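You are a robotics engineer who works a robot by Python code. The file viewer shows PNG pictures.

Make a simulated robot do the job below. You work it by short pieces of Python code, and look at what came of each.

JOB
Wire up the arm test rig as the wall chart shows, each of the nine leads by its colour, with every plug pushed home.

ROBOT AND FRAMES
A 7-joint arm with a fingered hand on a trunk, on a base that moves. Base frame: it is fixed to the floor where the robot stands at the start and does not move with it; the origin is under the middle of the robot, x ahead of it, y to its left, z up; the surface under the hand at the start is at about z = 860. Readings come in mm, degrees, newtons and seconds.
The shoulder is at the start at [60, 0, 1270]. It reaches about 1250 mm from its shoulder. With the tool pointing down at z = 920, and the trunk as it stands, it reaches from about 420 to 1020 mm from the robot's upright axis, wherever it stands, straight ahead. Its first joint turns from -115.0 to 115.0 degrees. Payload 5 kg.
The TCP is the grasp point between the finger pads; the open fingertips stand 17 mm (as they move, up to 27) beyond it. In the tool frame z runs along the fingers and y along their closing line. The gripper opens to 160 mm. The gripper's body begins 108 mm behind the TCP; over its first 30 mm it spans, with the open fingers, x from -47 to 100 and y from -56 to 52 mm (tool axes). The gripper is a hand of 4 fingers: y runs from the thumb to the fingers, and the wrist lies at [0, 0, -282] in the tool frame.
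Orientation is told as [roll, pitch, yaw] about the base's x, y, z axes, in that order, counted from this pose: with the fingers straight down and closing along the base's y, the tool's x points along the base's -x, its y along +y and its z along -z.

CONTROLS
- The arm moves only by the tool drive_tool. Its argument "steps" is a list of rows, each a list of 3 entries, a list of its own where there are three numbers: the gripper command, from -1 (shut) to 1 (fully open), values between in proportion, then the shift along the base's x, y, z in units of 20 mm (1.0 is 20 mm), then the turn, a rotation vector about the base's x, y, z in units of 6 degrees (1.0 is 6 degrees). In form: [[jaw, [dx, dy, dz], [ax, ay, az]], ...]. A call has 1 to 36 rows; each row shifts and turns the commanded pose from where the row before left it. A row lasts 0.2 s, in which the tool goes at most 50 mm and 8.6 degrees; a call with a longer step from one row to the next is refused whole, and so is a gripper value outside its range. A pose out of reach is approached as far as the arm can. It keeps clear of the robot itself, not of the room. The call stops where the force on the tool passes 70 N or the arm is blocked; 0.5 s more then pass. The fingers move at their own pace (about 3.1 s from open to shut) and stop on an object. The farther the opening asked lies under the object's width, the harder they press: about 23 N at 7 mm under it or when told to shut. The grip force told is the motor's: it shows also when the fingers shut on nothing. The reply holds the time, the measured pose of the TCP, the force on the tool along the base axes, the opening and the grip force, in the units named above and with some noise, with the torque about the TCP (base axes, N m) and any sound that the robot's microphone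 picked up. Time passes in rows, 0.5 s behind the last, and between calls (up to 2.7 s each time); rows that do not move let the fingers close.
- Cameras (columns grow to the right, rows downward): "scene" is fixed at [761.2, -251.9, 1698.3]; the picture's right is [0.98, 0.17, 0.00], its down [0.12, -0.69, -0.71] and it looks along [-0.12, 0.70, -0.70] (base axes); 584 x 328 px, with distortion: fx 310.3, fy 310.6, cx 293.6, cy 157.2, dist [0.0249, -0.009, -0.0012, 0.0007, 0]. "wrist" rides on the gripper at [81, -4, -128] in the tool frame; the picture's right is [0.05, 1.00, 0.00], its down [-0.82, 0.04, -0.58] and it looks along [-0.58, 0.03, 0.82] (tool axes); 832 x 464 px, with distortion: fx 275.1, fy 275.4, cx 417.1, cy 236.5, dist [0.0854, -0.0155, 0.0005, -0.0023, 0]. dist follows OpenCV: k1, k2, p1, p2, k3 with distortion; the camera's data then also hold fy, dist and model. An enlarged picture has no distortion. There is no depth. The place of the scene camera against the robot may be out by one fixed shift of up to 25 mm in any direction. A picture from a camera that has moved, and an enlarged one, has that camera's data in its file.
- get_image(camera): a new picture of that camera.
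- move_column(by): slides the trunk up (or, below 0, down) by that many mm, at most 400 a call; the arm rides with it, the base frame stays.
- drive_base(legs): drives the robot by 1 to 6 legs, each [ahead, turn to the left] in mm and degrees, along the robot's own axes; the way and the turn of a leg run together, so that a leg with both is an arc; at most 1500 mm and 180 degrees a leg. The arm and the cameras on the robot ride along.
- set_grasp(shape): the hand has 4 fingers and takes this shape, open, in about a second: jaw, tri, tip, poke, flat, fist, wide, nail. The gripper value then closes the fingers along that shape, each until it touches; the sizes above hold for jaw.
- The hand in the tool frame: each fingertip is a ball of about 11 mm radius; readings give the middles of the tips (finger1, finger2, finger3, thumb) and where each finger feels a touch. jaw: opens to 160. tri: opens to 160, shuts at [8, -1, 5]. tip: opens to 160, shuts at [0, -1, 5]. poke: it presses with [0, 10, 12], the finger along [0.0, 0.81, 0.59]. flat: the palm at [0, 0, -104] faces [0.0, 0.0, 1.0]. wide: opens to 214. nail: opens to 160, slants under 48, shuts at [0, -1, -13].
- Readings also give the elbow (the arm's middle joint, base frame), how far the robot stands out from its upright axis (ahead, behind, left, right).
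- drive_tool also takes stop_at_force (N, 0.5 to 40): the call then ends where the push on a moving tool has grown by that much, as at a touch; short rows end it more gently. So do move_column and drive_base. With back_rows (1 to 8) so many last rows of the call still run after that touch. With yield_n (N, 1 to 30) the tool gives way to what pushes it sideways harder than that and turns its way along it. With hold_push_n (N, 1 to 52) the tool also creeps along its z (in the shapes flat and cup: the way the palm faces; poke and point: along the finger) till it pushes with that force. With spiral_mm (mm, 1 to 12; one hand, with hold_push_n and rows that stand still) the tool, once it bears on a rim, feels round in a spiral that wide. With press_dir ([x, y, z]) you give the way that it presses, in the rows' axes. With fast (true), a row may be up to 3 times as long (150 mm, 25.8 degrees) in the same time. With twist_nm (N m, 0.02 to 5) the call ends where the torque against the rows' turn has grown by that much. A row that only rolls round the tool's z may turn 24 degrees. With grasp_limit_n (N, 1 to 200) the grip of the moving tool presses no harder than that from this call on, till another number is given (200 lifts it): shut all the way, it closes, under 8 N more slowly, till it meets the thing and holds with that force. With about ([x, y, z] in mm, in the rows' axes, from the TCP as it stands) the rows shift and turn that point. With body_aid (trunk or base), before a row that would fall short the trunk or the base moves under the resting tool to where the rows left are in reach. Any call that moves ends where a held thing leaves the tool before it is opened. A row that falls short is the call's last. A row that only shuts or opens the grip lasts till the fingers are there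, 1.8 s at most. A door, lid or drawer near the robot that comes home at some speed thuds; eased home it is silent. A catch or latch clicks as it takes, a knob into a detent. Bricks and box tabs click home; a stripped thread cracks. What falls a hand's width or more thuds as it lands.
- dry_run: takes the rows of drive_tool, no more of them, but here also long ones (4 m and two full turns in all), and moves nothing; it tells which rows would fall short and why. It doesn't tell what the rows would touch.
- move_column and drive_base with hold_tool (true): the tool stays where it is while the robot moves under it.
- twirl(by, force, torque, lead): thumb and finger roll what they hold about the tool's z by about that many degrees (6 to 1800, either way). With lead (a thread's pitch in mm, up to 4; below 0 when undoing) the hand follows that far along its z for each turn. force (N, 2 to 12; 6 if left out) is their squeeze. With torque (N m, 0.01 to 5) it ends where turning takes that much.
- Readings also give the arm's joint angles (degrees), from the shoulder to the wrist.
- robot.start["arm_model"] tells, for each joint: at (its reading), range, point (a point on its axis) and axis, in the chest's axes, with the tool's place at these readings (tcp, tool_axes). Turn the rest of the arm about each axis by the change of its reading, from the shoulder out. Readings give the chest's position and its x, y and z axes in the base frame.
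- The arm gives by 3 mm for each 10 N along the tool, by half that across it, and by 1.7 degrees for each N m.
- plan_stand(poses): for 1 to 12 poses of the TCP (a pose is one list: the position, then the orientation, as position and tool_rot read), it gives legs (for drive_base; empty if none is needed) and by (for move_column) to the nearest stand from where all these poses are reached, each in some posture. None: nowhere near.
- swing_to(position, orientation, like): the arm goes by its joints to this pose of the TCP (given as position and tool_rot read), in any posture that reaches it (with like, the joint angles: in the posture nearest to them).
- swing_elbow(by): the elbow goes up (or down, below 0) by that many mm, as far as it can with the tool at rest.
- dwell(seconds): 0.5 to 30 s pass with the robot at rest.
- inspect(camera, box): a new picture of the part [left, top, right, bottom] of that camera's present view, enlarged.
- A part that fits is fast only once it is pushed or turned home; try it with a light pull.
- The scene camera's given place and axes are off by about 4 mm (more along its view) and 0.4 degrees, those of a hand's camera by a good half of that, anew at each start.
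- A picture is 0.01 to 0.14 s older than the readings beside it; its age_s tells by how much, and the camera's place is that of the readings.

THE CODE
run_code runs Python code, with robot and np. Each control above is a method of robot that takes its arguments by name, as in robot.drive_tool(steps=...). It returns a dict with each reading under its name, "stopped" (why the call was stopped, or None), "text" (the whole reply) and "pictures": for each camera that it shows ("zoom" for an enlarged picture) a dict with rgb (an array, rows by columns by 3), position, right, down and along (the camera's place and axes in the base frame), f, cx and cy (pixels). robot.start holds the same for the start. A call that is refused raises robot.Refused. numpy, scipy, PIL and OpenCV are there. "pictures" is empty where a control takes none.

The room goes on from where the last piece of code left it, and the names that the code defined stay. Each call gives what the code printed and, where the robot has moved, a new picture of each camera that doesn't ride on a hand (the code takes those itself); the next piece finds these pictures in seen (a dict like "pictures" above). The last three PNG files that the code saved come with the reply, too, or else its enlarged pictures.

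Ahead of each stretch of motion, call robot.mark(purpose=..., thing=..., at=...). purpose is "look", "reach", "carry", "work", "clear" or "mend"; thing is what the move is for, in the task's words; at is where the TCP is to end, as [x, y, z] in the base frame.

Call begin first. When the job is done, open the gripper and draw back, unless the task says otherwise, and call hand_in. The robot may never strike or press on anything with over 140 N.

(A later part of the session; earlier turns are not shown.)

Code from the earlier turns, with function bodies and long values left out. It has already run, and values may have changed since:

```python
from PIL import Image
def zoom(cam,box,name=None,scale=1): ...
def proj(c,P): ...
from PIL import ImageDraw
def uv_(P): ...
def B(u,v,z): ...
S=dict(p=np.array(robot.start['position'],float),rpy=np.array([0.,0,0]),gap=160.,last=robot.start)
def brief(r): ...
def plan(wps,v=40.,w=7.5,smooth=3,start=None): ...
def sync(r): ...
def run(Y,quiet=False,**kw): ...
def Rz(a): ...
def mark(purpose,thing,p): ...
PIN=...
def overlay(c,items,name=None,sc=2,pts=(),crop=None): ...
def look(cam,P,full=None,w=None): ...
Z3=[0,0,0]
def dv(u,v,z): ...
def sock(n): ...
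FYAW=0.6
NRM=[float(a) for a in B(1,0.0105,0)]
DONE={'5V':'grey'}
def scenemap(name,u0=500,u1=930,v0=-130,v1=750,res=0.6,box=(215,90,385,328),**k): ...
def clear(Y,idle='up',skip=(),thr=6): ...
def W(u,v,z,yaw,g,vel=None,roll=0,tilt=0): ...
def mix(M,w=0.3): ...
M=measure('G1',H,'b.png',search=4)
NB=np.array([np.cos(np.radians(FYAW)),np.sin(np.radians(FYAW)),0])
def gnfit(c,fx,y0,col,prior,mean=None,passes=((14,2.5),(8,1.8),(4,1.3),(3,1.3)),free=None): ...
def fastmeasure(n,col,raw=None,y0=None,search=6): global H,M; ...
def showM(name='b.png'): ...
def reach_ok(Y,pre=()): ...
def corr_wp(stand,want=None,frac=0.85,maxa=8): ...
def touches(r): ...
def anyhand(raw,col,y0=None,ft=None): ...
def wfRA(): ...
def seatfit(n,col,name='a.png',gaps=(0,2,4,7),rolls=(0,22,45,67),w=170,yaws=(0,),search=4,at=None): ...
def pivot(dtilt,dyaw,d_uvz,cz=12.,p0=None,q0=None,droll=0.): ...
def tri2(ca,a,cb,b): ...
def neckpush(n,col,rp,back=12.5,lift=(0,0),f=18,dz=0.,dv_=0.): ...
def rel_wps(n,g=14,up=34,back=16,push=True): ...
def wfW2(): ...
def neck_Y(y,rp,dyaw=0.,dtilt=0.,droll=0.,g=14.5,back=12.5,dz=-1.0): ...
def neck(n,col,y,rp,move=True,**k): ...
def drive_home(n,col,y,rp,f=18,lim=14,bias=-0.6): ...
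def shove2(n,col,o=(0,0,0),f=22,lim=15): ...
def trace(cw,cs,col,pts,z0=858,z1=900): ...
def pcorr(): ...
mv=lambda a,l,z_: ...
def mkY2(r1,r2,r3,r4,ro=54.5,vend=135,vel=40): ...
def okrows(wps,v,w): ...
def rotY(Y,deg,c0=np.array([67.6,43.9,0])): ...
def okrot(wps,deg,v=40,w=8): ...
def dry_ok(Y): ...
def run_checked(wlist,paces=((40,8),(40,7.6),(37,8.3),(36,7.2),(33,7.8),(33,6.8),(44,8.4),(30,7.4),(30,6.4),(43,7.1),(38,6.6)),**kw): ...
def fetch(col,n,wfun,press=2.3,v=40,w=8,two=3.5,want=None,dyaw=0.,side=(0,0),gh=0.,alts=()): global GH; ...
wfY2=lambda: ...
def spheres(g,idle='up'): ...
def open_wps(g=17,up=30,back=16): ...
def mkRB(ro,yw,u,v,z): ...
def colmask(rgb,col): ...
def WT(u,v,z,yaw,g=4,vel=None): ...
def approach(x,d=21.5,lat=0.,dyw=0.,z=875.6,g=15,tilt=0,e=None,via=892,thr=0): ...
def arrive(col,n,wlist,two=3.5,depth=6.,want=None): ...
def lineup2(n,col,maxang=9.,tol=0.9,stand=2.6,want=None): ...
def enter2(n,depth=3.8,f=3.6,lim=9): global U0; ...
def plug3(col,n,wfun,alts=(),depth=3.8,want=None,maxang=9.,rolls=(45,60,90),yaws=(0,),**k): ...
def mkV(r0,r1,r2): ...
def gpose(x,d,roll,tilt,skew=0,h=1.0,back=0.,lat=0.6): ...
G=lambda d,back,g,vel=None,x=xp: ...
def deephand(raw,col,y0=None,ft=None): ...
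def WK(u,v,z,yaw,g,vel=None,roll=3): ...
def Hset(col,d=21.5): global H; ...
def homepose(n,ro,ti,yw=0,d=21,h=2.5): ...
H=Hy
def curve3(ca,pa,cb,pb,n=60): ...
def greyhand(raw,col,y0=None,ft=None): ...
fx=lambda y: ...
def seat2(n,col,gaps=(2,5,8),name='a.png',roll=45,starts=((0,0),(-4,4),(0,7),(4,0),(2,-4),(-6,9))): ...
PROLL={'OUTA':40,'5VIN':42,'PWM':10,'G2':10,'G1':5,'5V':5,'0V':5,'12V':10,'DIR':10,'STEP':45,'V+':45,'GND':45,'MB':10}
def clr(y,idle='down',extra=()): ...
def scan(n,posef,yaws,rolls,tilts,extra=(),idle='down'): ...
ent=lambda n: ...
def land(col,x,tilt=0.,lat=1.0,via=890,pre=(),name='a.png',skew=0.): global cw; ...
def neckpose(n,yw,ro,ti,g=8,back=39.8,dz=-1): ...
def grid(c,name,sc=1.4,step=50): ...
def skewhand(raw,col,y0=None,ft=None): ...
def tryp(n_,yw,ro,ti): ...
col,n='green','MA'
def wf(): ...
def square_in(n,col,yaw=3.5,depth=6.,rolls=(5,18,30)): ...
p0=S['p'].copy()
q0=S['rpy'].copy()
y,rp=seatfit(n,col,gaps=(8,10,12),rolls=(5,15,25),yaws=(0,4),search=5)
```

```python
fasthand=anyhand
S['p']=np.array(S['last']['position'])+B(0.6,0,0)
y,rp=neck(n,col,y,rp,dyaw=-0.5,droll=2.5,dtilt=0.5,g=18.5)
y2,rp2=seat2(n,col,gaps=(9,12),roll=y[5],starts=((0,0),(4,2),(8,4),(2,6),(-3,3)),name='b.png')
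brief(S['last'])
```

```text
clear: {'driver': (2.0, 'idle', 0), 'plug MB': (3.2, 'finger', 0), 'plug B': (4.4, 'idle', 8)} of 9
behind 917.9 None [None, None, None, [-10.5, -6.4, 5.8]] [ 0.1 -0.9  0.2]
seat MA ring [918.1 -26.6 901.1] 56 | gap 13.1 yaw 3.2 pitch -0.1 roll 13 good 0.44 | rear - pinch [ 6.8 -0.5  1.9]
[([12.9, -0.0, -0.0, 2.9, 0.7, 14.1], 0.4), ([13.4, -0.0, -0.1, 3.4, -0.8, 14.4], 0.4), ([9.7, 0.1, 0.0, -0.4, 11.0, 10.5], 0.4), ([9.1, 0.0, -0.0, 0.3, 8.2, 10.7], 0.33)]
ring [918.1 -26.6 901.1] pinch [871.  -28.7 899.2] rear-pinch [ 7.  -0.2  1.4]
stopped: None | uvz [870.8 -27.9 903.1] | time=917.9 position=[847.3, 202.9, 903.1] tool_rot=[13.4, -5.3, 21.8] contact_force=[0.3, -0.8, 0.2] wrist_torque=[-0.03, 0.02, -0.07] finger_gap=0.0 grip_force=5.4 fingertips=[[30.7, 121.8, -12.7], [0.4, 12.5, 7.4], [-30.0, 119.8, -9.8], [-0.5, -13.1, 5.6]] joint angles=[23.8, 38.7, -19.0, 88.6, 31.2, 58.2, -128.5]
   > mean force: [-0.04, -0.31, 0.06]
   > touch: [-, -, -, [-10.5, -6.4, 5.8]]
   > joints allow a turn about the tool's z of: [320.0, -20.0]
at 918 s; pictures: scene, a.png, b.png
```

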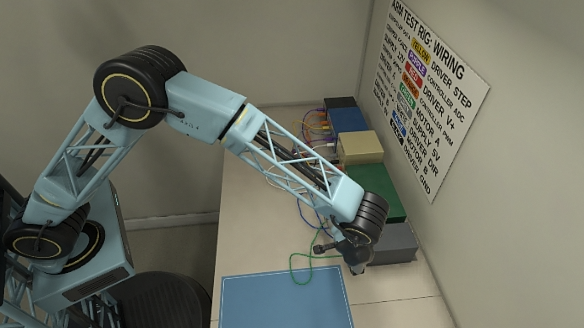

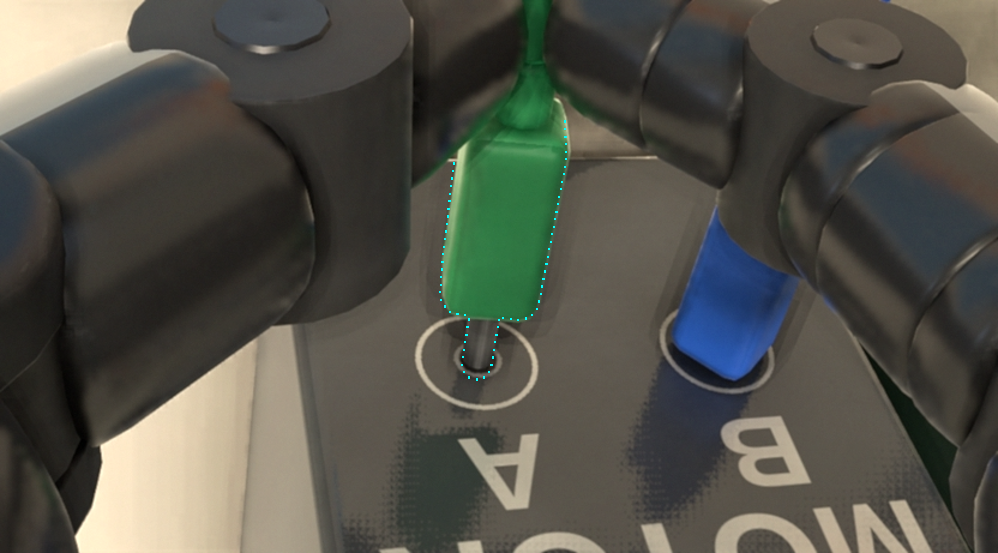

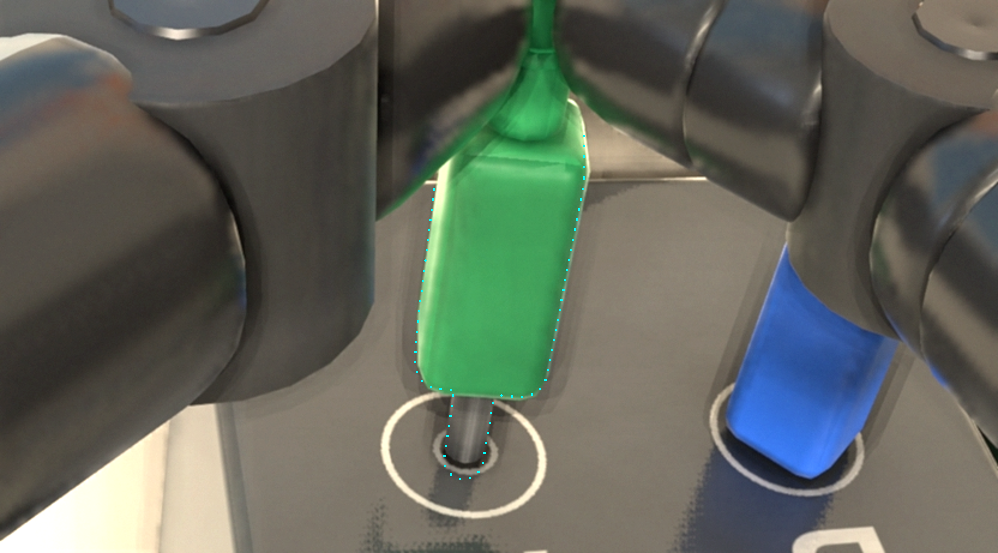

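```python
mark('work','green plug into MOTOR A',S['p']+B(14,1.5,3))
y,rp=drive_home(n,col,y2,rp2+[0.8,0,1.3]); brief(S['last'])
```

```text
line up 1.2 3.2 ahead 7.7
in line 919.2 None [-4.7 -0.5  1.6]
seat MA ring [918.1 -26.3 899.8] 43 | gap 8.0 yaw 0.5 pitch 0.3 roll 14 good 0.44 | rear - pinch [7.2 1.3 0.7]
press 921.2 None [-10.6  -2.1   0. ] [None, None, None, [-7.8, -5.2, 5.7]] SNAP
seat MA ring [918.1 -26.1 900.6] 26 | gap 1.4 yaw 0.2 pitch -0.1 roll 14 good 0.44 | rear - pinch [6.9 1.4 0.2]
stopped: None | uvz [882.1 -29.6 904.6] | time=921.2 position=[858.7, 204.2, 904.6] tool_rot=[13.4, -4.8, 21.5] contact_force=[-9.7, -4.8, 0.0] wrist_torque=[-0.04, 0.09, -0.07] finger_gap=0.0 grip_force=13.8 fingertips=[[30.1, 100.2, 3.0], [0.1, 10.8, 7.3], [-29.9, 95.0, 3.6], [0.6, -12.4, 5.0]] joint angles=[23.9, 40.0, -18.9, 86.0, 30.9, 59.6, -127.3]
   > mean force: [-10.39, -5.34, 1.03]
   > touch: [-, -, -, [-7.8, -5.2, 5.7]]
   > joints allow a turn about the tool's z of: [320.0, -20.0]
   > heard: snap
at 921 s; pictures: scene, b.png, a.png
```

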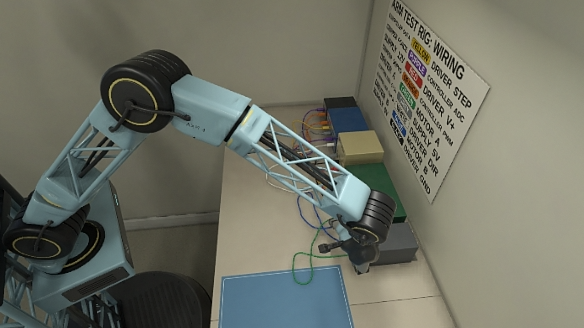

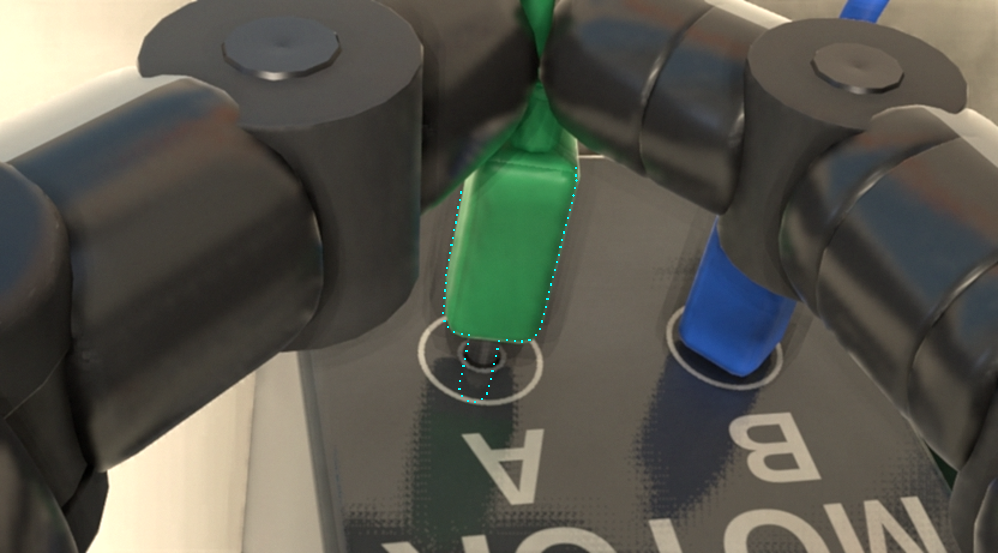

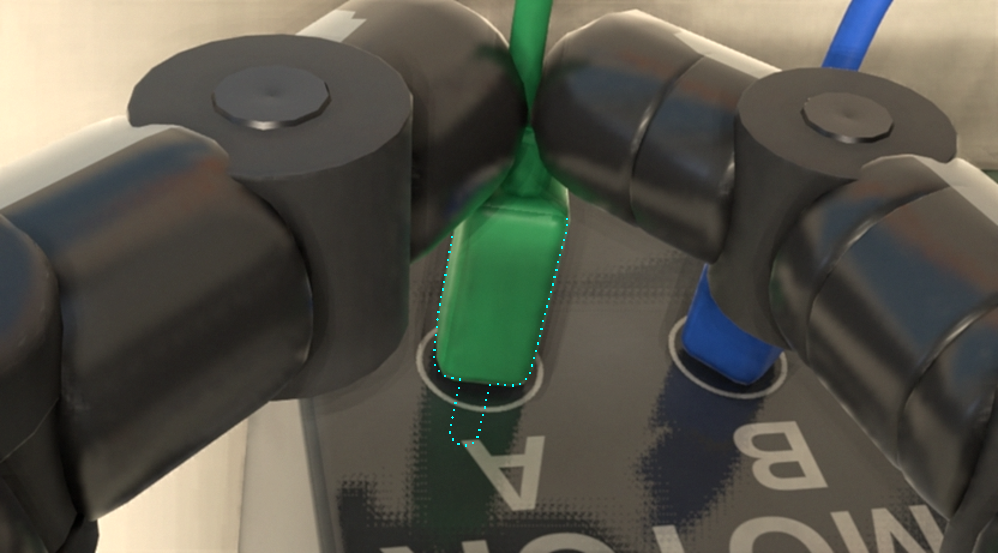

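```python
r=robot.drive_tool(steps=[[-1,dv(*(NB*0.7+[0,0.4,0])),Z3]]*2+[[-1,Z3,Z3]]*4,hold_push_n=18,press_dir=NRM,grasp_limit_n=15); S['last']=r; sync(r); brief(r)
y,rp=seatfit(n,col,gaps=(0,2),rolls=(10,20),w=200)
```

```text
stopped: None | uvz [882.3 -28.5 906.3] | time=922.6 position=[858.6, 205.3, 906.3] tool_rot=[13.4, -4.7, 21.7] contact_force=[-15.5, -8.8, 1.4] wrist_torque=[-0.05, 0.13, -0.07] finger_gap=0.0 grip_force=15.1 fingertips=[[30.1, 100.2, 3.0], [0.1, 10.8, 7.3], [-29.9, 95.0, 3.6], [0.6, -12.4, 5.0]] joint angles=[23.9, 40.3, -18.9, 85.6, 30.7, 59.9, -127.0]
   > mean force: [-15.83, -8.44, 0.53]
   > touch: [-, [-9.0, 6.8, 7.4], -, [-7.3, -4.4, 5.6]]
   > joints allow a turn about the tool's z of: [320.0, -20.0]
seat MA ring [918.1 -25.5 902. ] 24 | gap 0.8 yaw 0.4 pitch -0.0 roll 14 good 0.42 | rear - pinch [5.8 1.1 0.5]
at 923 s; pictures: scene, a.png
```

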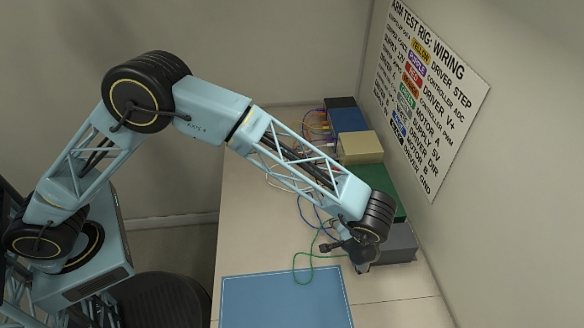

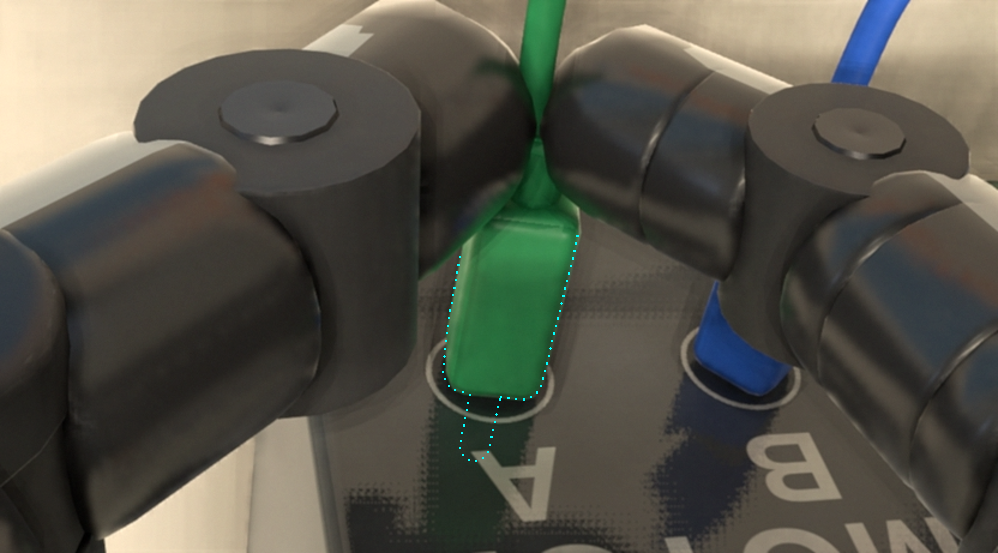

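```python
PROLL['MA']=14
w1=rel_wps('MA',g=16); Y1=plan(w1,v=22,w=6,smooth=1); print([clr(y_,'both')[:2] for y_ in Y1[1::2]])
w2=[W(800,-40,975,5,40,roll=7,tilt=4),W(660,-40,1030,5,120,roll=0,tilt=4)]
Y2=plan(w2,v=30,w=6,start=(Y1[-1,:3],Y1[-1,3:6],Y1[-1,6])); print(len(Y2)); bad=clear(Y2,'both',thr=14)
if reach_ok(np.vstack([Y1[:1],Y1[-1:],Y2[1:]])) and all(b[0]>5 for b in bad.values()):
    mark('clear','green plug at MOTOR A',Y2[-1,:3]); r=run(Y1,quiet=True); print(r['time'],r['stopped'],uv_(r['contact_force']).round(1),touches(r))
    yA,_=seatfit('MA','green','b.png',gaps=(0,2),rolls=(10,20),w=170); seatfit('MB','blue',None,gaps=(0,2),rolls=(30,45),w=170)
    if not r['stopped'] and all(t is None for t in touches(r)):
        r=run(Y2)
        im=robot.get_image(camera='wrist')['pictures']['wrist']
        Image.fromarray(np.clip(np.asarray(im['rgb'])*1.2,0,255).astype(np.uint8)).resize((1248,696),Image.BICUBIC).save('w.png')
        T=scenemap('m.png',u0=560,u1=960,v0=-130,v1=750,res=0.6,box=(235,85,400,310))
```

```text
[[(-2.3, 'plug MA', 'finger'), (6.7, 'plug B', 'idle')], [(4.5, 'plug MA', 'finger'), (7.0, 'plug MB', 'finger')], [(25.7, 'driver', 'idle'), (29.0, 'plug MA', 'nail')]]
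14
clear: {} of 14
924.8 None [-0.1 -0.1 -0.5] [None, None, None, None]
seat MA ring [918.1 -25.3 900.6] 34 | gap 0.5 yaw -0.5 pitch 0.5 roll 12 good 0.45 | rear - pinch [ 24.2   8.6 -34.3]
seat MB ring [917.7   8.8 900.5] 32 | gap 0.4 yaw -0.9 pitch -0.1 roll 48 good 0.40 | rear - pinch [ 24.   43.  -34.2]
stopped: None | uvz [ 662.2  -37.6 1034.1] | time=927.9 position=[648.6, 138.5, 1034.1] tool_rot=[0.1, -4.4, 20.5] contact_force=[0.3, 0.0, 0.1] wrist_torque=[-0.03, 0.0, -0.04] finger_gap=84.8 grip_force=0.1 fingertips=[[29.8, 124.7, -15.3], [0.1, 52.9, 6.4], [-30.3, 124.7, -13.6], [0.3, -54.8, 4.1]] joint angles=[9.2, 8.5, -28.3, 115.7, 6.7, 52.8, -111.1]
   > joints allow a turn about the tool's z of: [270.0, -60.0]
   err [ 1.8  3.  -0.8] rows 13
at 929 s; pictures: scene, b.png, w.png, m.png
```

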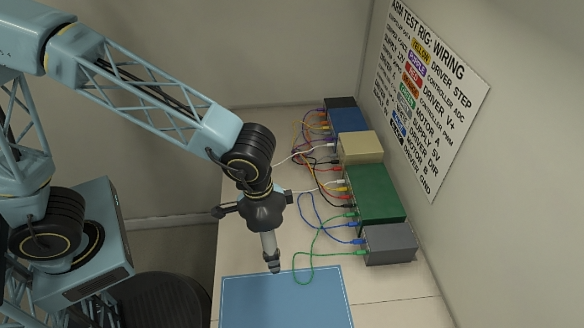

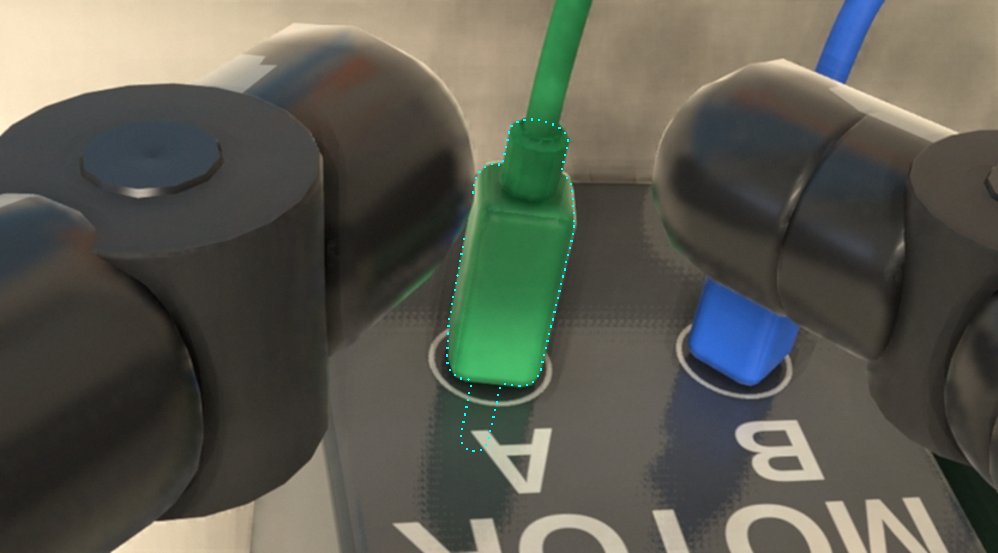

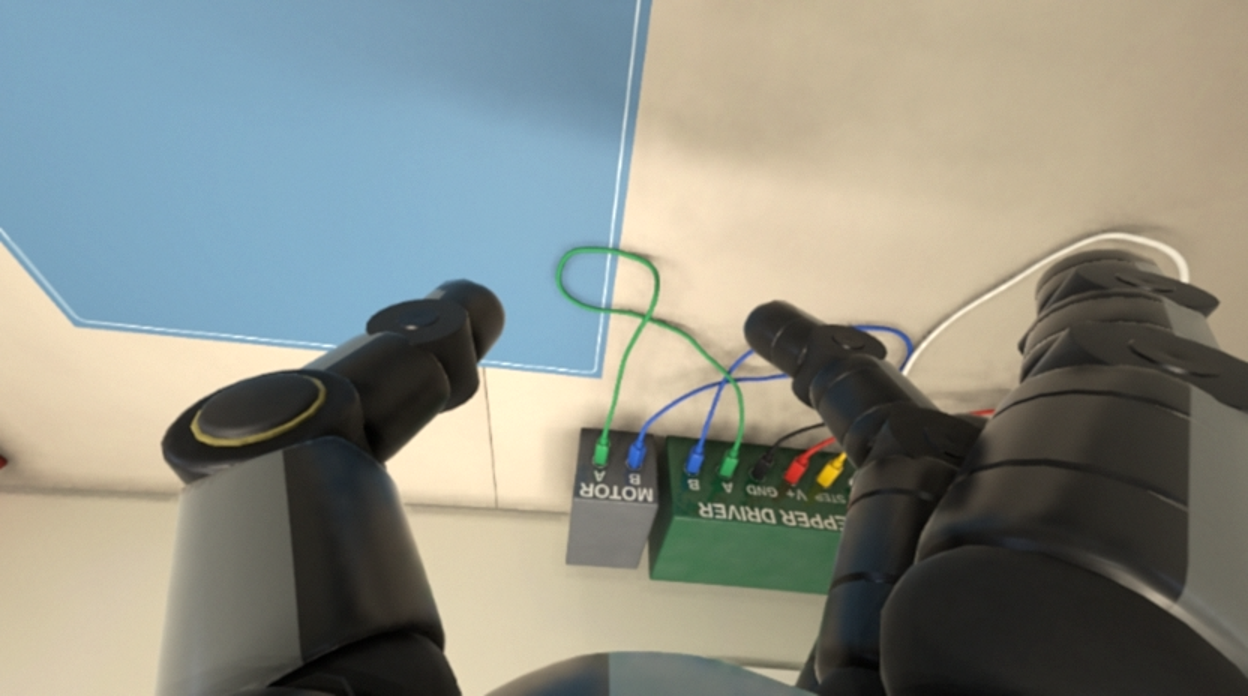

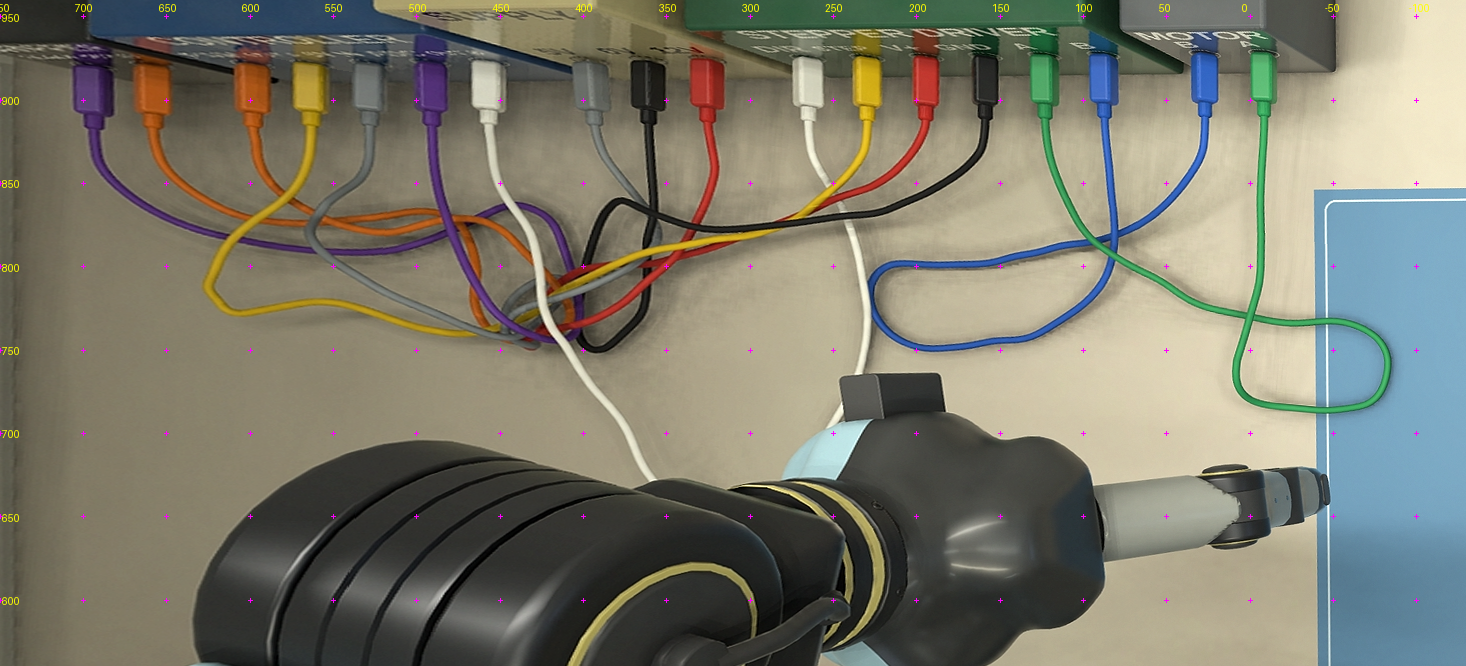

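```python
order=['G1','G2','PWM','OUTA','5VIN','ADC','OUTB','5V','0V','12V','DIR','STEP','V+','GND','A','B','MB','MA']
ims=[]; out={}
for n_ in order:
    s_=sock(n_); col_=DONE[n_]; c=look('scene',s_+[-12,0,0],w=30); c['mask']=[]
    fx=lambda y:np.array([s_[0]-y[0],s_[1]+y[1],s_[2],FYAW,0,y[2]])
    res=[gnfit(c,fx,[g0,dv0,ro],col_,(5,5,25),passes=((14,3),(8,2),(5,1.5))) for g0 in (-1,1.5) for dv0 in (-2.5,0,2.5) for ro in (10,45,75)]
    y_,g_=max(res,key=lambda t:t[1]); out[n_]=y_; print('%-5s %-7s stand-off %.1f side %.1f roll %.0f good %.2f'%(n_,col_,y_[0],y_[1],y_[2],g_))
    I=overlay(c,[(fx(y_),col_)],None,0.85); ImageDraw.Draw(I).text((5,5),n_,fill=(255,255,0)); ims.append(I)
w0,h0=ims[0].size
for k in range(2):
    Mo=Image.new('RGB',(w0*3,h0*3))
    for i in range(9): Mo.paste(ims[k*9+i],((i%3)*w0,(i//3)*h0))
    Mo.save(['a.png','b.png'][k])
z=zoom('scene',[375,0,500,210]); Image.fromarray(np.asarray(z['rgb']).astype(np.uint8)).resize((z['rgb'].shape[1]*3,z['rgb'].shape[0]*3),Image.BICUBIC).save('c.png')
```

```text
G1    purple  stand-off 0.9 side -1.4 roll 36 good 0.51
G2    orange  stand-off 0.8 side -1.1 roll 62 good 0.55
PWM   orange  stand-off 0.9 side -0.7 roll 60 good 0.59
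OUTA  yellow  stand-off 0.6 side -0.4 roll 41 good 0.54
5VIN  grey    stand-off 0.7 side -0.5 roll 39 good 0.16
ADC   purple  stand-off 0.8 side -0.8 roll 54 good 0.45
OUTB  white   stand-off 0.5 side -0.3 roll 35 good 0.36
5V    grey    stand-off 1.4 side -0.8 roll 80 good 0.15
0V    black   stand-off 1.2 side 0.3 roll 70 good 0.45
12V   red     stand-off 0.5 side 0.4 roll 16 good 0.56
DIR   white   stand-off 0.5 side 0.1 roll 53 good 0.33
STEP  yellow  stand-off 0.8 side 0.3 roll 48 good 0.58
V+    red     stand-off 0.6 side 0.5 roll 41 good 0.54
GND   black   stand-off 0.4 side 0.3 roll 39 good 0.35
A     green   stand-off 0.5 side 0.0 roll 16 good 0.47
B     blue    stand-off 0.4 side -0.1 roll 9 good 0.55
MB    blue    stand-off 0.4 side 0.3 roll 45 good 0.57
MA    green   stand-off 0.4 side 0.2 roll 11 good 0.46
at 929 s; pictures: a.png, b.png, c.png
```

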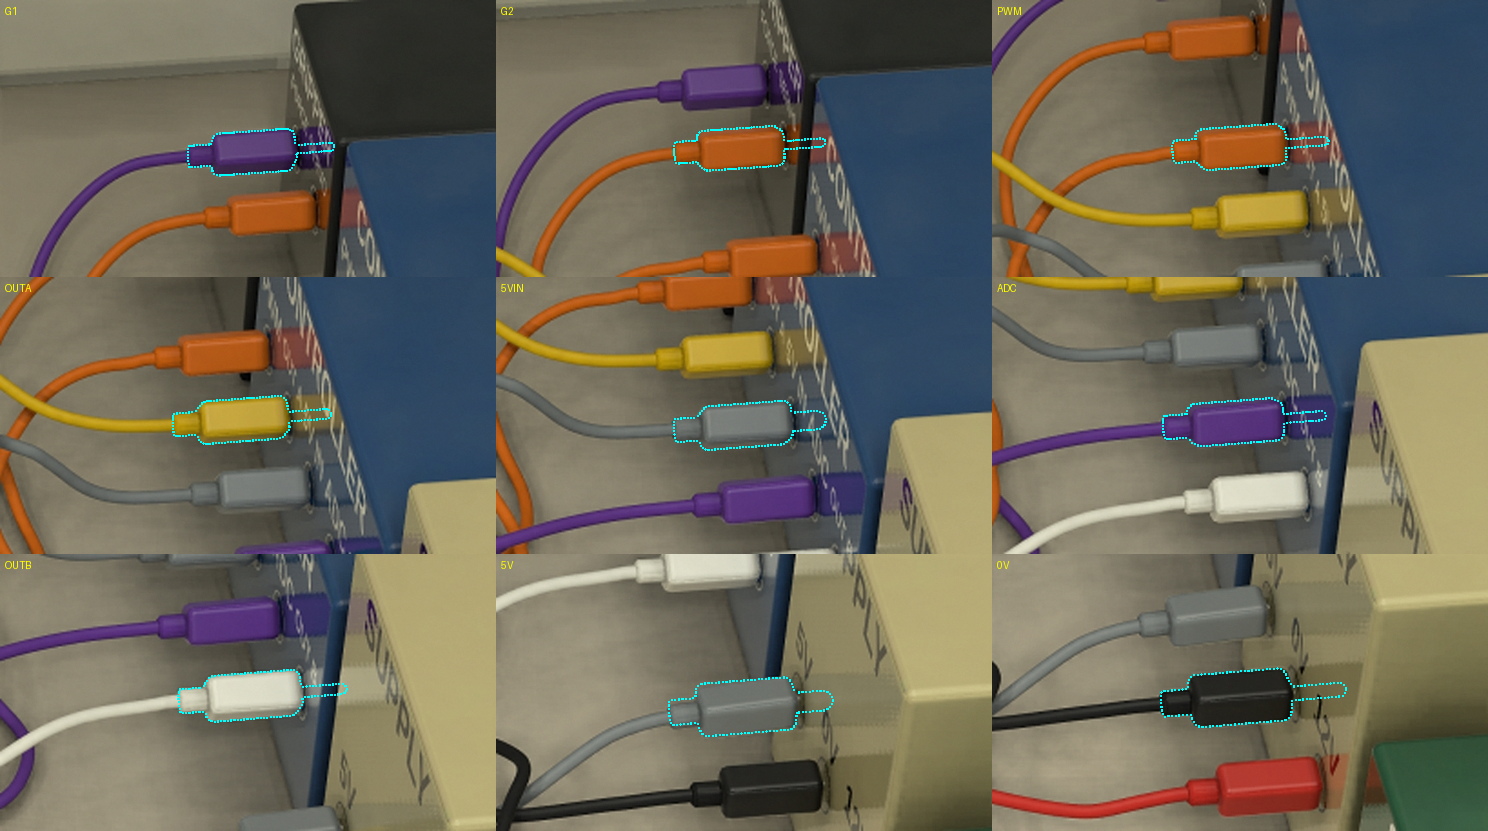

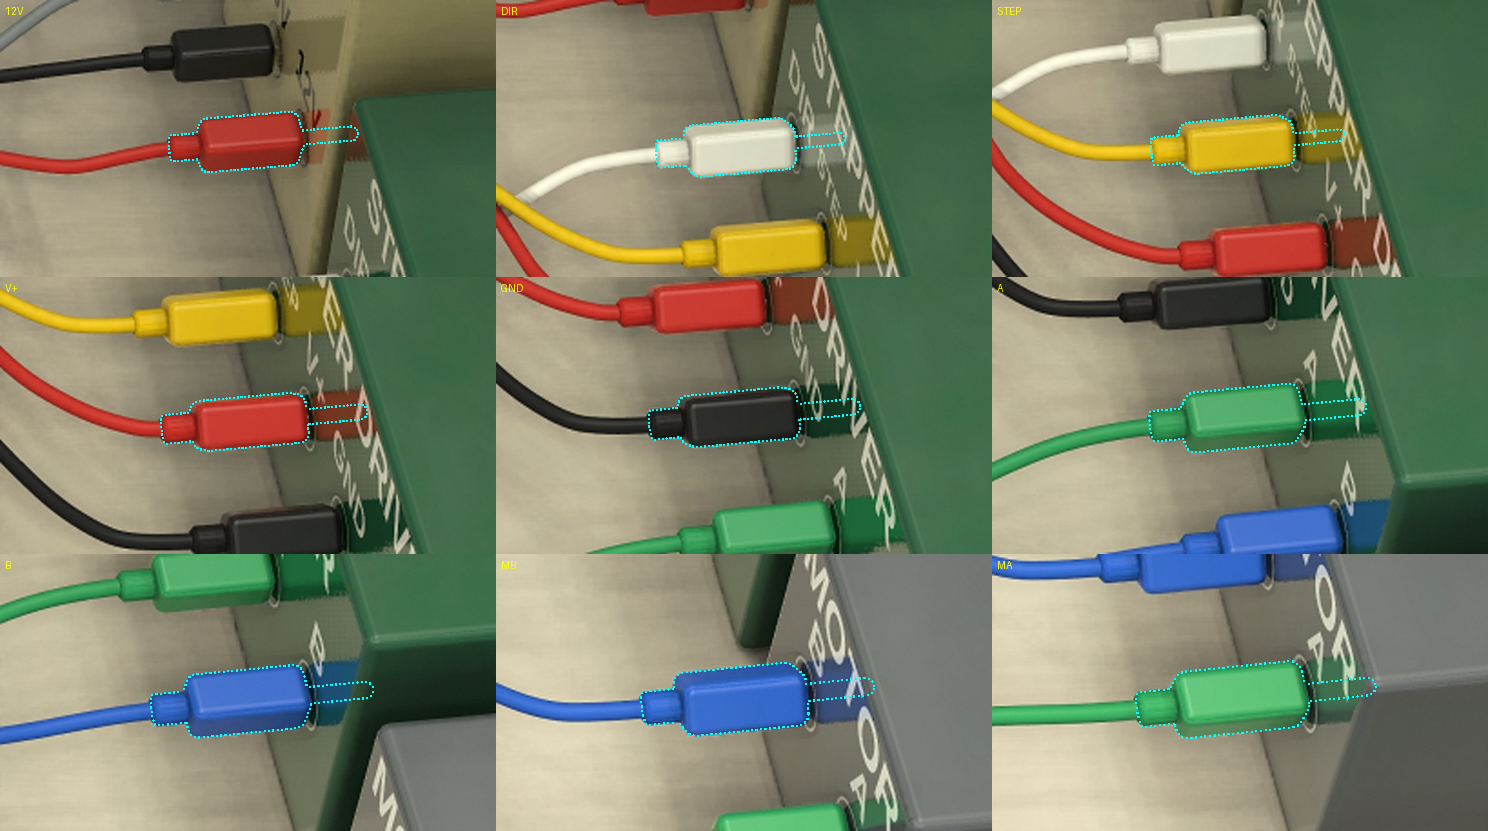

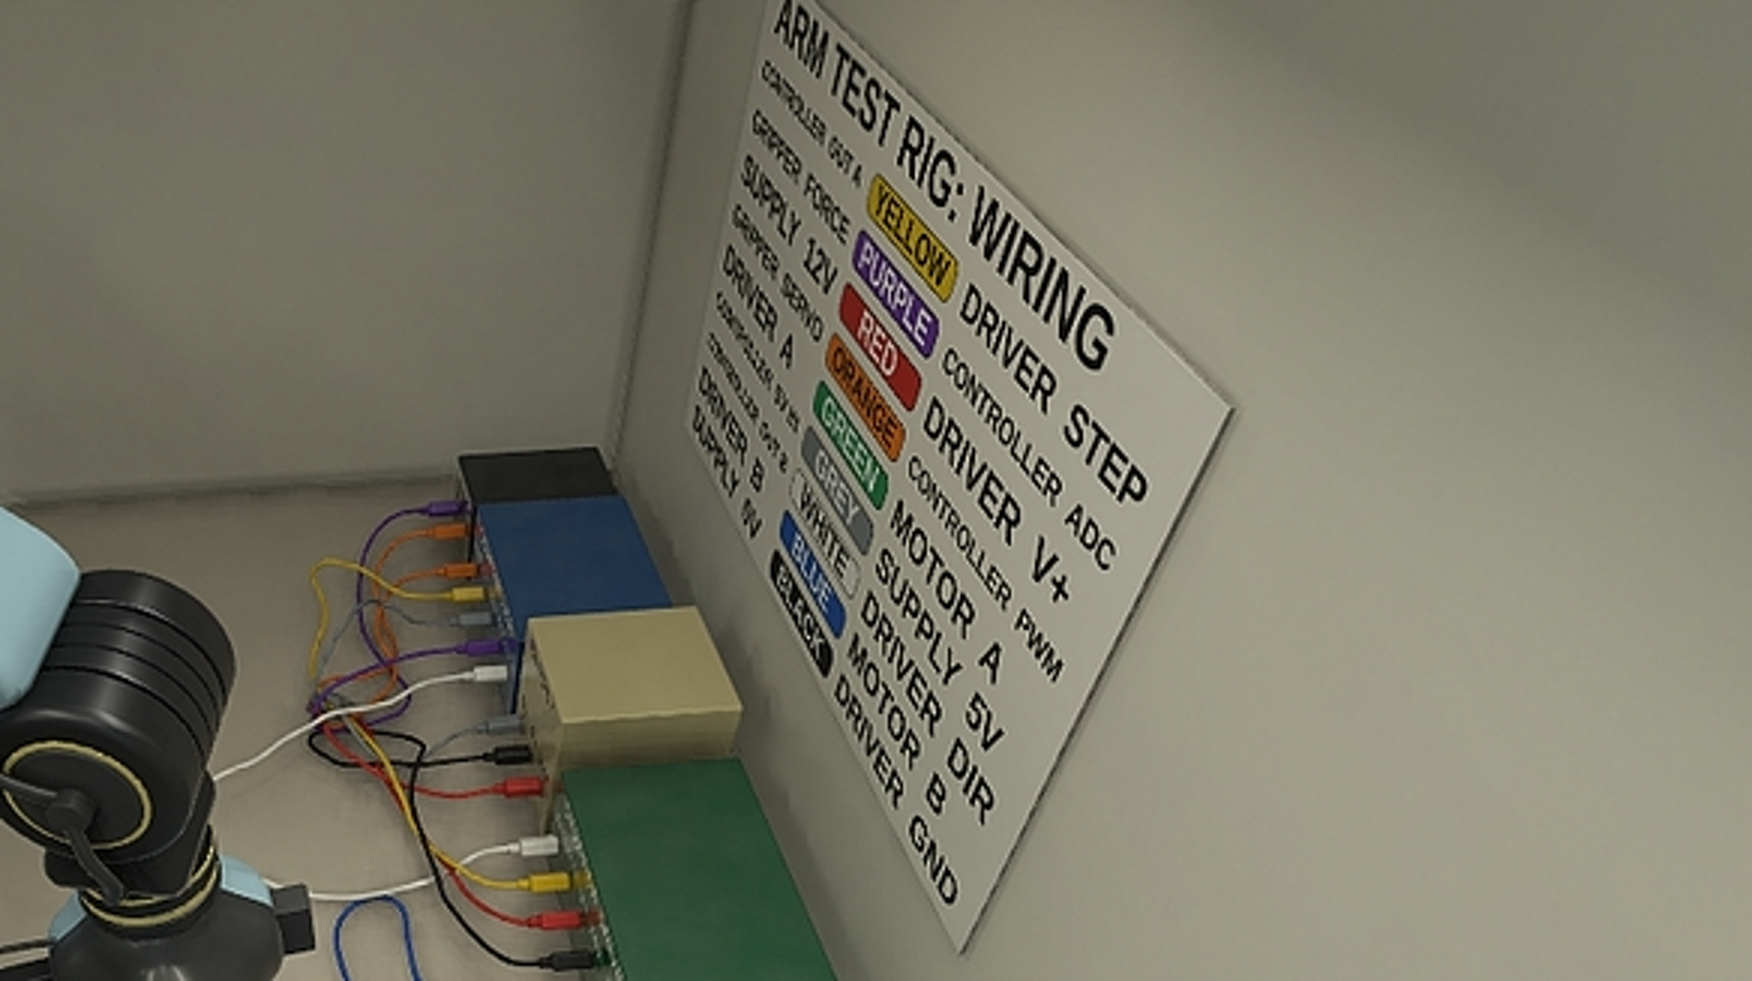

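```python
ims=[]
for n_ in ['5V','0V','12V','5VIN','GND','OUTB']:
    s_=sock(n_); acc=None
    for k in range(4):
        c=look('scene',s_+[-14,0,0],w=17); a_=np.asarray(c['rgb'],float); acc=a_ if acc is None else acc+a_
    c['rgb']=np.clip(acc/4*1.25,0,255).astype(np.uint8); c['mask']=[]
    I=Image.fromarray(c['rgb']); D=ImageDraw.Draw(I)
    for a in np.linspace(0,2*np.pi,28):
        u_,v_=proj(c,B(s_[0],s_[1]+7.7*np.cos(a),s_[2]+7.7*np.sin(a)))[0]; D.ellipse([u_-1,v_-1,u_+1,v_+1],fill=(255,0,255))
    for du in (-35.3,-27.3):
        for dv_ in (-14,14):
            u_,v_=proj(c,B(s_[0]+du,s_[1]+dv_,s_[2]))[0]; D.line([u_,v_-8,u_,v_+8],fill=(0,255,255))
    D.text((5,5),n_,fill=(255,255,0)); ims.append(I)
w0,h0=ims[0].size; Mo=Image.new('RGB',(w0*3,h0*2))
for i in range(6): Mo.paste(ims[i],((i%3)*w0,(i//3)*h0))
Mo.save('a.png')
```

```text
at 929 s; pictures: a.png
```

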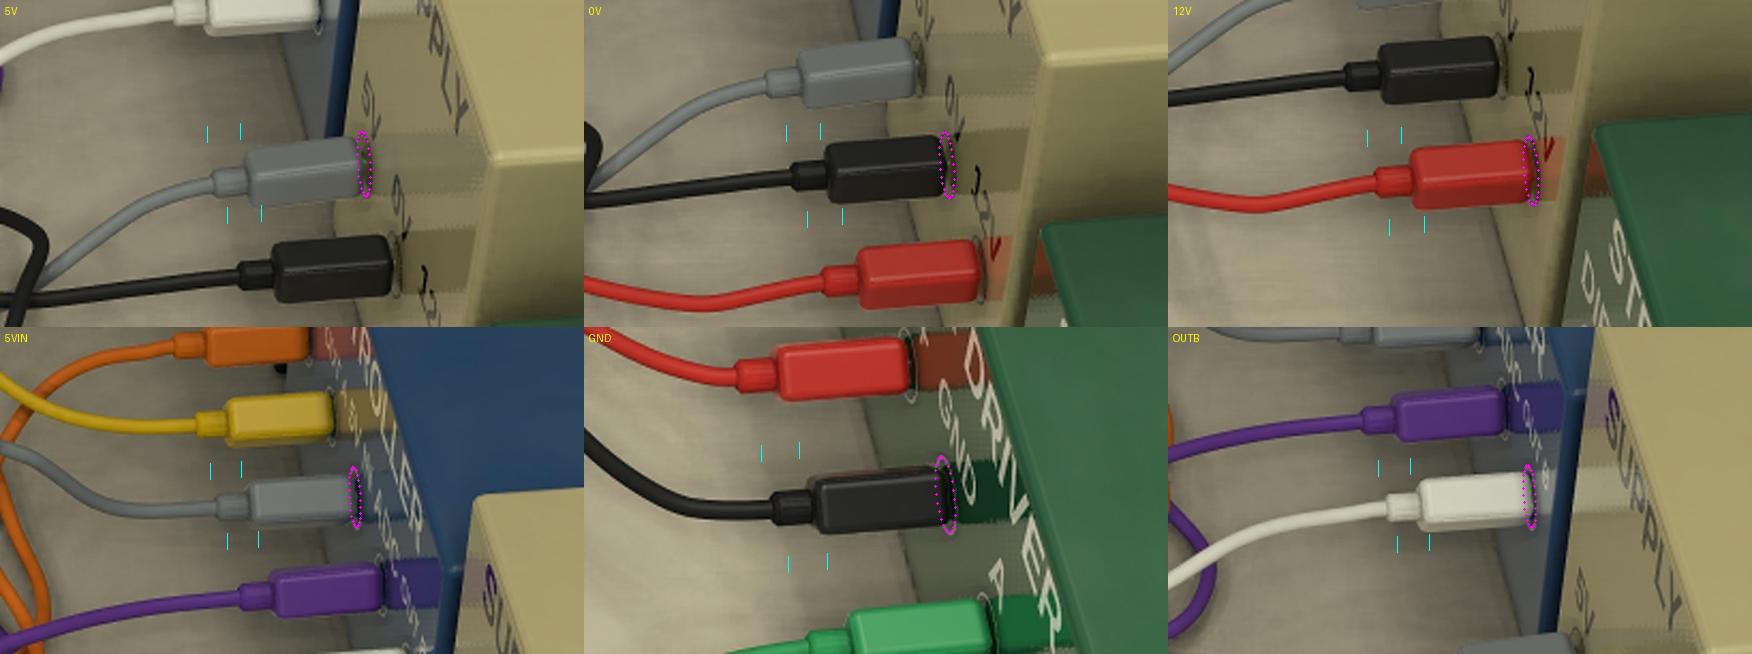

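```python
for k_,v_ in out.items(): PROLL[k_]=float(v_[2])
def clr2(y,own,idle='both'): return [c for c in clr(y,idle) if c[1] not in('plug '+own,'bench')]
for n_ in ('0V','5V'):
    res=[]
    for yw in (0,2,4,6,8,10):
        for ro in (0,3,6,9,12,15):
            for ti in (5,15,25,35,45):
                a=clr2(neckpose(n_,yw,ro,ti,4,34,1.0),n_); b=clr2(neckpose(n_,yw,ro,ti,13,40,1.0),n_)
                c_=sorted(a+b); res.append((c_[0][0],yw,ro,ti,c_[:3]))
    res.sort(key=lambda t:-t[0])
    for ti in (5,15,25,35,45):
        for t in [t for t in res if t[3]==ti][:2]: print(n_,t)
```

```text
0V (-4.1, 4, 9, 5, [(-4.1, 'plug 12V', 'thumb'), (-3.1, 'plug 12V', 'thumb'), (-1.7, 'plug OUTB', 'idle')])
0V (-4.2, 2, 9, 5, [(-4.2, 'controller', 'idle'), (-3.7, 'plug 12V', 'thumb'), (-2.5, 'plug 12V', 'thumb')])
0V (-2.9, 4, 6, 15, [(-2.9, 'plug 12V', 'thumb'), (-1.5, 'plug OUTB', 'idle'), (-1.5, 'plug OUTB', 'idle')])
0V (-3.3, 6, 6, 15, [(-3.3, 'plug 12V', 'thumb'), (-1.3, 'plug OUTB', 'idle'), (-1.3, 'plug OUTB', 'idle')])
0V (-1.6, 4, 3, 25, [(-1.6, 'plug 12V', 'thumb'), (-1.4, 'plug OUTB', 'idle'), (-1.4, 'plug OUTB', 'idle')])
0V (-1.9, 2, 3, 25, [(-1.9, 'controller', 'idle'), (-1.5, 'plug OUTB', 'idle'), (-1.5, 'plug OUTB', 'idle')])
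0V (-0.6, 2, 3, 35, [(-0.6, 'plug 12V', 'thumb'), (0.4, 'plug 12V', 'thumb'), (0.6, 'controller', 'idle')])
0V (-1.2, 2, 6, 35, [(-1.2, 'plug 12V', 'thumb'), (-0.7, 'plug 12V', 'thumb'), (0.5, 'controller', 'idle')])
0V (0.5, 0, 0, 45, [(0.5, 'controller', 'idle'), (1.0, 'plug 12V', 'thumb'), (1.2, 'plug 12V', 'thumb')])
0V (0.5, 0, 3, 45, [(0.5, 'controller', 'idle'), (0.6, 'plug 12V', 'thumb'), (0.6, 'plug 12V', 'thumb')])
5V (-4.0, 10, 6, 5, [(-4.0, 'plug ADC', 'idle'), (-3.9, 'plug ADC', 'idle'), (-3.8, 'plug 0V', 'thumb')])
5V (-4.1, 4, 9, 5, [(-4.1, 'plug 0V', 'thumb'), (-2.2, 'plug 0V', 'thumb'), (-1.1, 'plug ADC', 'idle')])
5V (-2.9, 4, 6, 15, [(-2.9, 'plug 0V', 'thumb'), (-1.0, 'plug 0V', 'thumb'), (-0.9, 'plug ADC', 'idle')])
5V (-3.3, 6, 6, 15, [(-3.3, 'plug 0V', 'thumb'), (-1.4, 'plug 0V', 'thumb'), (-0.6, 'plug ADC', 'idle')])
5V (-1.6, 4, 3, 25, [(-1.6, 'plug 0V', 'thumb'), (-0.7, 'plug ADC', 'idle'), (-0.7, 'plug ADC', 'idle')])
5V (-1.9, 2, 3, 25, [(-1.9, 'controller', 'idle'), (-1.1, 'plug 0V', 'thumb'), (-1.0, 'plug ADC', 'idle')])
5V (-0.6, 2, 3, 35, [(-0.6, 'plug 0V', 'thumb'), (0.4, 'plug 0V', 'thumb'), (0.6, 'controller', 'idle')])
5V (-0.8, 4, 0, 35, [(-0.8, 'plug ADC', 'idle'), (-0.8, 'plug ADC', 'idle'), (-0.5, 'plug 0V', 'thumb')])
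5V (0.5, 0, 0, 45, [(0.5, 'controller', 'idle'), (1.0, 'plug 0V', 'thumb'), (1.2, 'plug 0V', 'thumb')])
5V (0.5, 0, 3, 45, [(0.5, 'controller', 'idle'), (0.6, 'plug 0V', 'thumb'), (0.6, 'plug 0V', 'thumb')])
at 929 s; pictures: none, as the robot has not moved
```

```python
for n_ in ('0V','5V'):
  for dz in (4,6,8,12):
    res=[]
    for yw in (2,4,5,6,8):
        for ro in (0,2,4,6,8,10):
            for ti in (5,10,15,20,25):
                a=clr2(neckpose(n_,yw,ro,ti,5 if dz<10 else 0,34 if dz<10 else 35.5,dz),n_); b=clr2(neckpose(n_,yw,ro,ti,12 if dz<10 else 0,39,dz),n_)
                c_=sorted(a+b); res.append((c_[0][0],yw,ro,ti,c_[:4]))
    res.sort(key=lambda t:-t[0])
    for t in res[:1]+[t for t in res if t[3]==10][:1]: print(n_,'dz',dz,t)
```

```text
0V dz 4 (0.0, 4, 2, 25, [(0.0, 'plug OUTB', 'idle'), (0.0, 'plug OUTB', 'idle'), (0.1, 'plug 12V', 'thumb'), (1.5, 'controller', 'idle')])
0V dz 4 (-1.4, 4, 6, 10, [(-1.4, 'plug 12V', 'thumb'), (-1.0, 'plug OUTB', 'idle'), (-1.0, 'plug OUTB', 'idle'), (-0.6, 'controller', 'idle')])
0V dz 6 (1.4, 4, 2, 25, [(1.4, 'plug 12V', 'thumb'), (1.5, 'controller', 'idle'), (2.0, 'plug OUTB', 'idle'), (2.0, 'plug OUTB', 'idle')])
0V dz 6 (-0.2, 5, 6, 10, [(-0.2, 'plug 12V', 'thumb'), (0.9, 'plug 12V', 'thumb'), (1.0, 'plug OUTB', 'idle'), (1.0, 'plug OUTB', 'idle')])
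0V dz 8 (2.5, 5, 2, 25, [(2.5, 'plug 12V', 'thumb'), (3.2, 'controller', 'idle'), (3.4, 'plug 12V', 'thumb'), (4.0, 'plug OUTB', 'idle')])
0V dz 8 (1.2, 6, 6, 10, [(1.2, 'plug 12V', 'thumb'), (1.6, 'plug 12V', 'thumb'), (2.8, 'controller', 'idle'), (3.1, 'plug OUTB', 'idle')])
0V dz 12 (6.4, 6, 2, 25, [(6.4, 'controller', 'idle'), (6.6, 'plug 12V', 'thumb'), (8.0, 'plug 12V', 'thumb'), (8.0, 'plug OUTB', 'idle')])
0V dz 12 (4.8, 8, 6, 10, [(4.8, 'plug 12V', 'thumb'), (6.5, 'plug 12V', 'thumb'), (7.1, 'plug OUTB', 'idle'), (7.1, 'plug OUTB', 'idle')])
5V dz 4 (0.1, 4, 2, 25, [(0.1, 'plug 0V', 'thumb'), (0.7, 'plug ADC', 'idle'), (0.7, 'plug ADC', 'idle'), (1.4, 'plug 0V', 'thumb')])
5V dz 4 (-1.4, 4, 6, 10, [(-1.4, 'plug 0V', 'thumb'), (-0.6, 'controller', 'idle'), (-0.4, 'plug 0V', 'thumb'), (-0.3, 'plug ADC', 'idle')])
5V dz 6 (1.4, 4, 2, 25, [(1.4, 'plug 0V', 'thumb'), (1.5, 'controller', 'idle'), (2.5, 'plug 0V', 'thumb'), (2.5, 'plug ADC', 'idle')])
5V dz 6 (-0.2, 5, 6, 10, [(-0.2, 'plug 0V', 'thumb'), (0.5, 'plug 0V', 'thumb'), (1.1, 'controller', 'idle'), (1.7, 'plug ADC', 'idle')])
5V dz 8 (2.5, 5, 2, 25, [(2.5, 'plug 0V', 'thumb'), (2.9, 'plug 0V', 'thumb'), (3.2, 'controller', 'idle'), (4.5, 'plug ADC', 'idle')])
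5V dz 8 (1.2, 6, 6, 10, [(1.2, 'plug 0V', 'thumb'), (1.7, 'plug 0V', 'thumb'), (2.8, 'controller', 'idle'), (3.7, 'plug ADC', 'idle')])
5V dz 12 (5.6, 6, 2, 25, [(5.6, 'plug 0V', 'thumb'), (6.4, 'controller', 'idle'), (7.4, 'plug 0V', 'thumb'), (8.5, 'plug ADC', 'idle')])
5V dz 12 (4.9, 8, 6, 10, [(4.9, 'plug 0V', 'thumb'), (6.7, 'plug 0V', 'thumb'), (7.6, 'controller', 'idle'), (7.6, 'plug ADC', 'idle')])
at 929 s; pictures: none, as the robot has not moved
```

```python
sync(S['last']); S['gap']=85.
def WP(n_,back,dz,vel=None,g=0): 
    s_=sock(n_); return W(s_[0]-back,s_[1]+1.7,s_[2]+dz,7+FYAW,g,vel,roll=5,tilt=12)
wps=[W(790,230,985,6,10,roll=4,tilt=9),WP('0V',56,42,26),WP('0V',46,22,12),WP('0V',45,14.5,4)]
Y=plan(wps,v=40,w=7); bad=clear(Y[1:],'both',thr=8); print(len(Y),[c for c in clr(Y[-1],'both')[:4]])
if dry_ok(Y):
    mark('reach','black plug at SUPPLY 0V',wps[-1][0]); r=run(Y,grasp_limit_n=16)
    y,rp=seatfit('0V','black',gaps=(0,2),rolls=(70,),w=200)
```

```text
clear: {'plug 0V': (7.0, 'thumb', 18)} of 19
20 [(5.1, 'plug 0V', 'thumb'), (9.3, 'plug OUTB', 'idle'), (11.7, 'plug 12V', 'thumb'), (12.1, 'plug 5V', 'nail')]
stopped: None | uvz [869.9 328.7 919.2] | time=932.9 position=[752.3, 546.6, 919.2] tool_rot=[5.2, -12.1, 21.8] contact_force=[-0.5, 0.5, -0.4] wrist_torque=[-0.01, 0.06, -0.03] finger_gap=0.0 grip_force=15.7 fingertips=[[29.8, 106.5, -0.4], [0.2, 7.1, 5.8], [-29.9, 103.7, -0.1], [-0.6, -11.3, 3.8]] joint angles=[-5.5, 36.2, -15.7, 90.0, 17.3, 43.0, -89.7]
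   > joints allow a turn about the tool's z of: [150.0, -110.0]
   err [ 1.4  0.4 -0.3] rows 19
seat 0V ring [914.3 326.9 901.1] 7 | gap -2.5 yaw 0.7 pitch -0.1 roll 85 good 0.24 | rear - pinch [ 18.9  -1.4 -13.7]
at 933 s; pictures: scene, a.png
```

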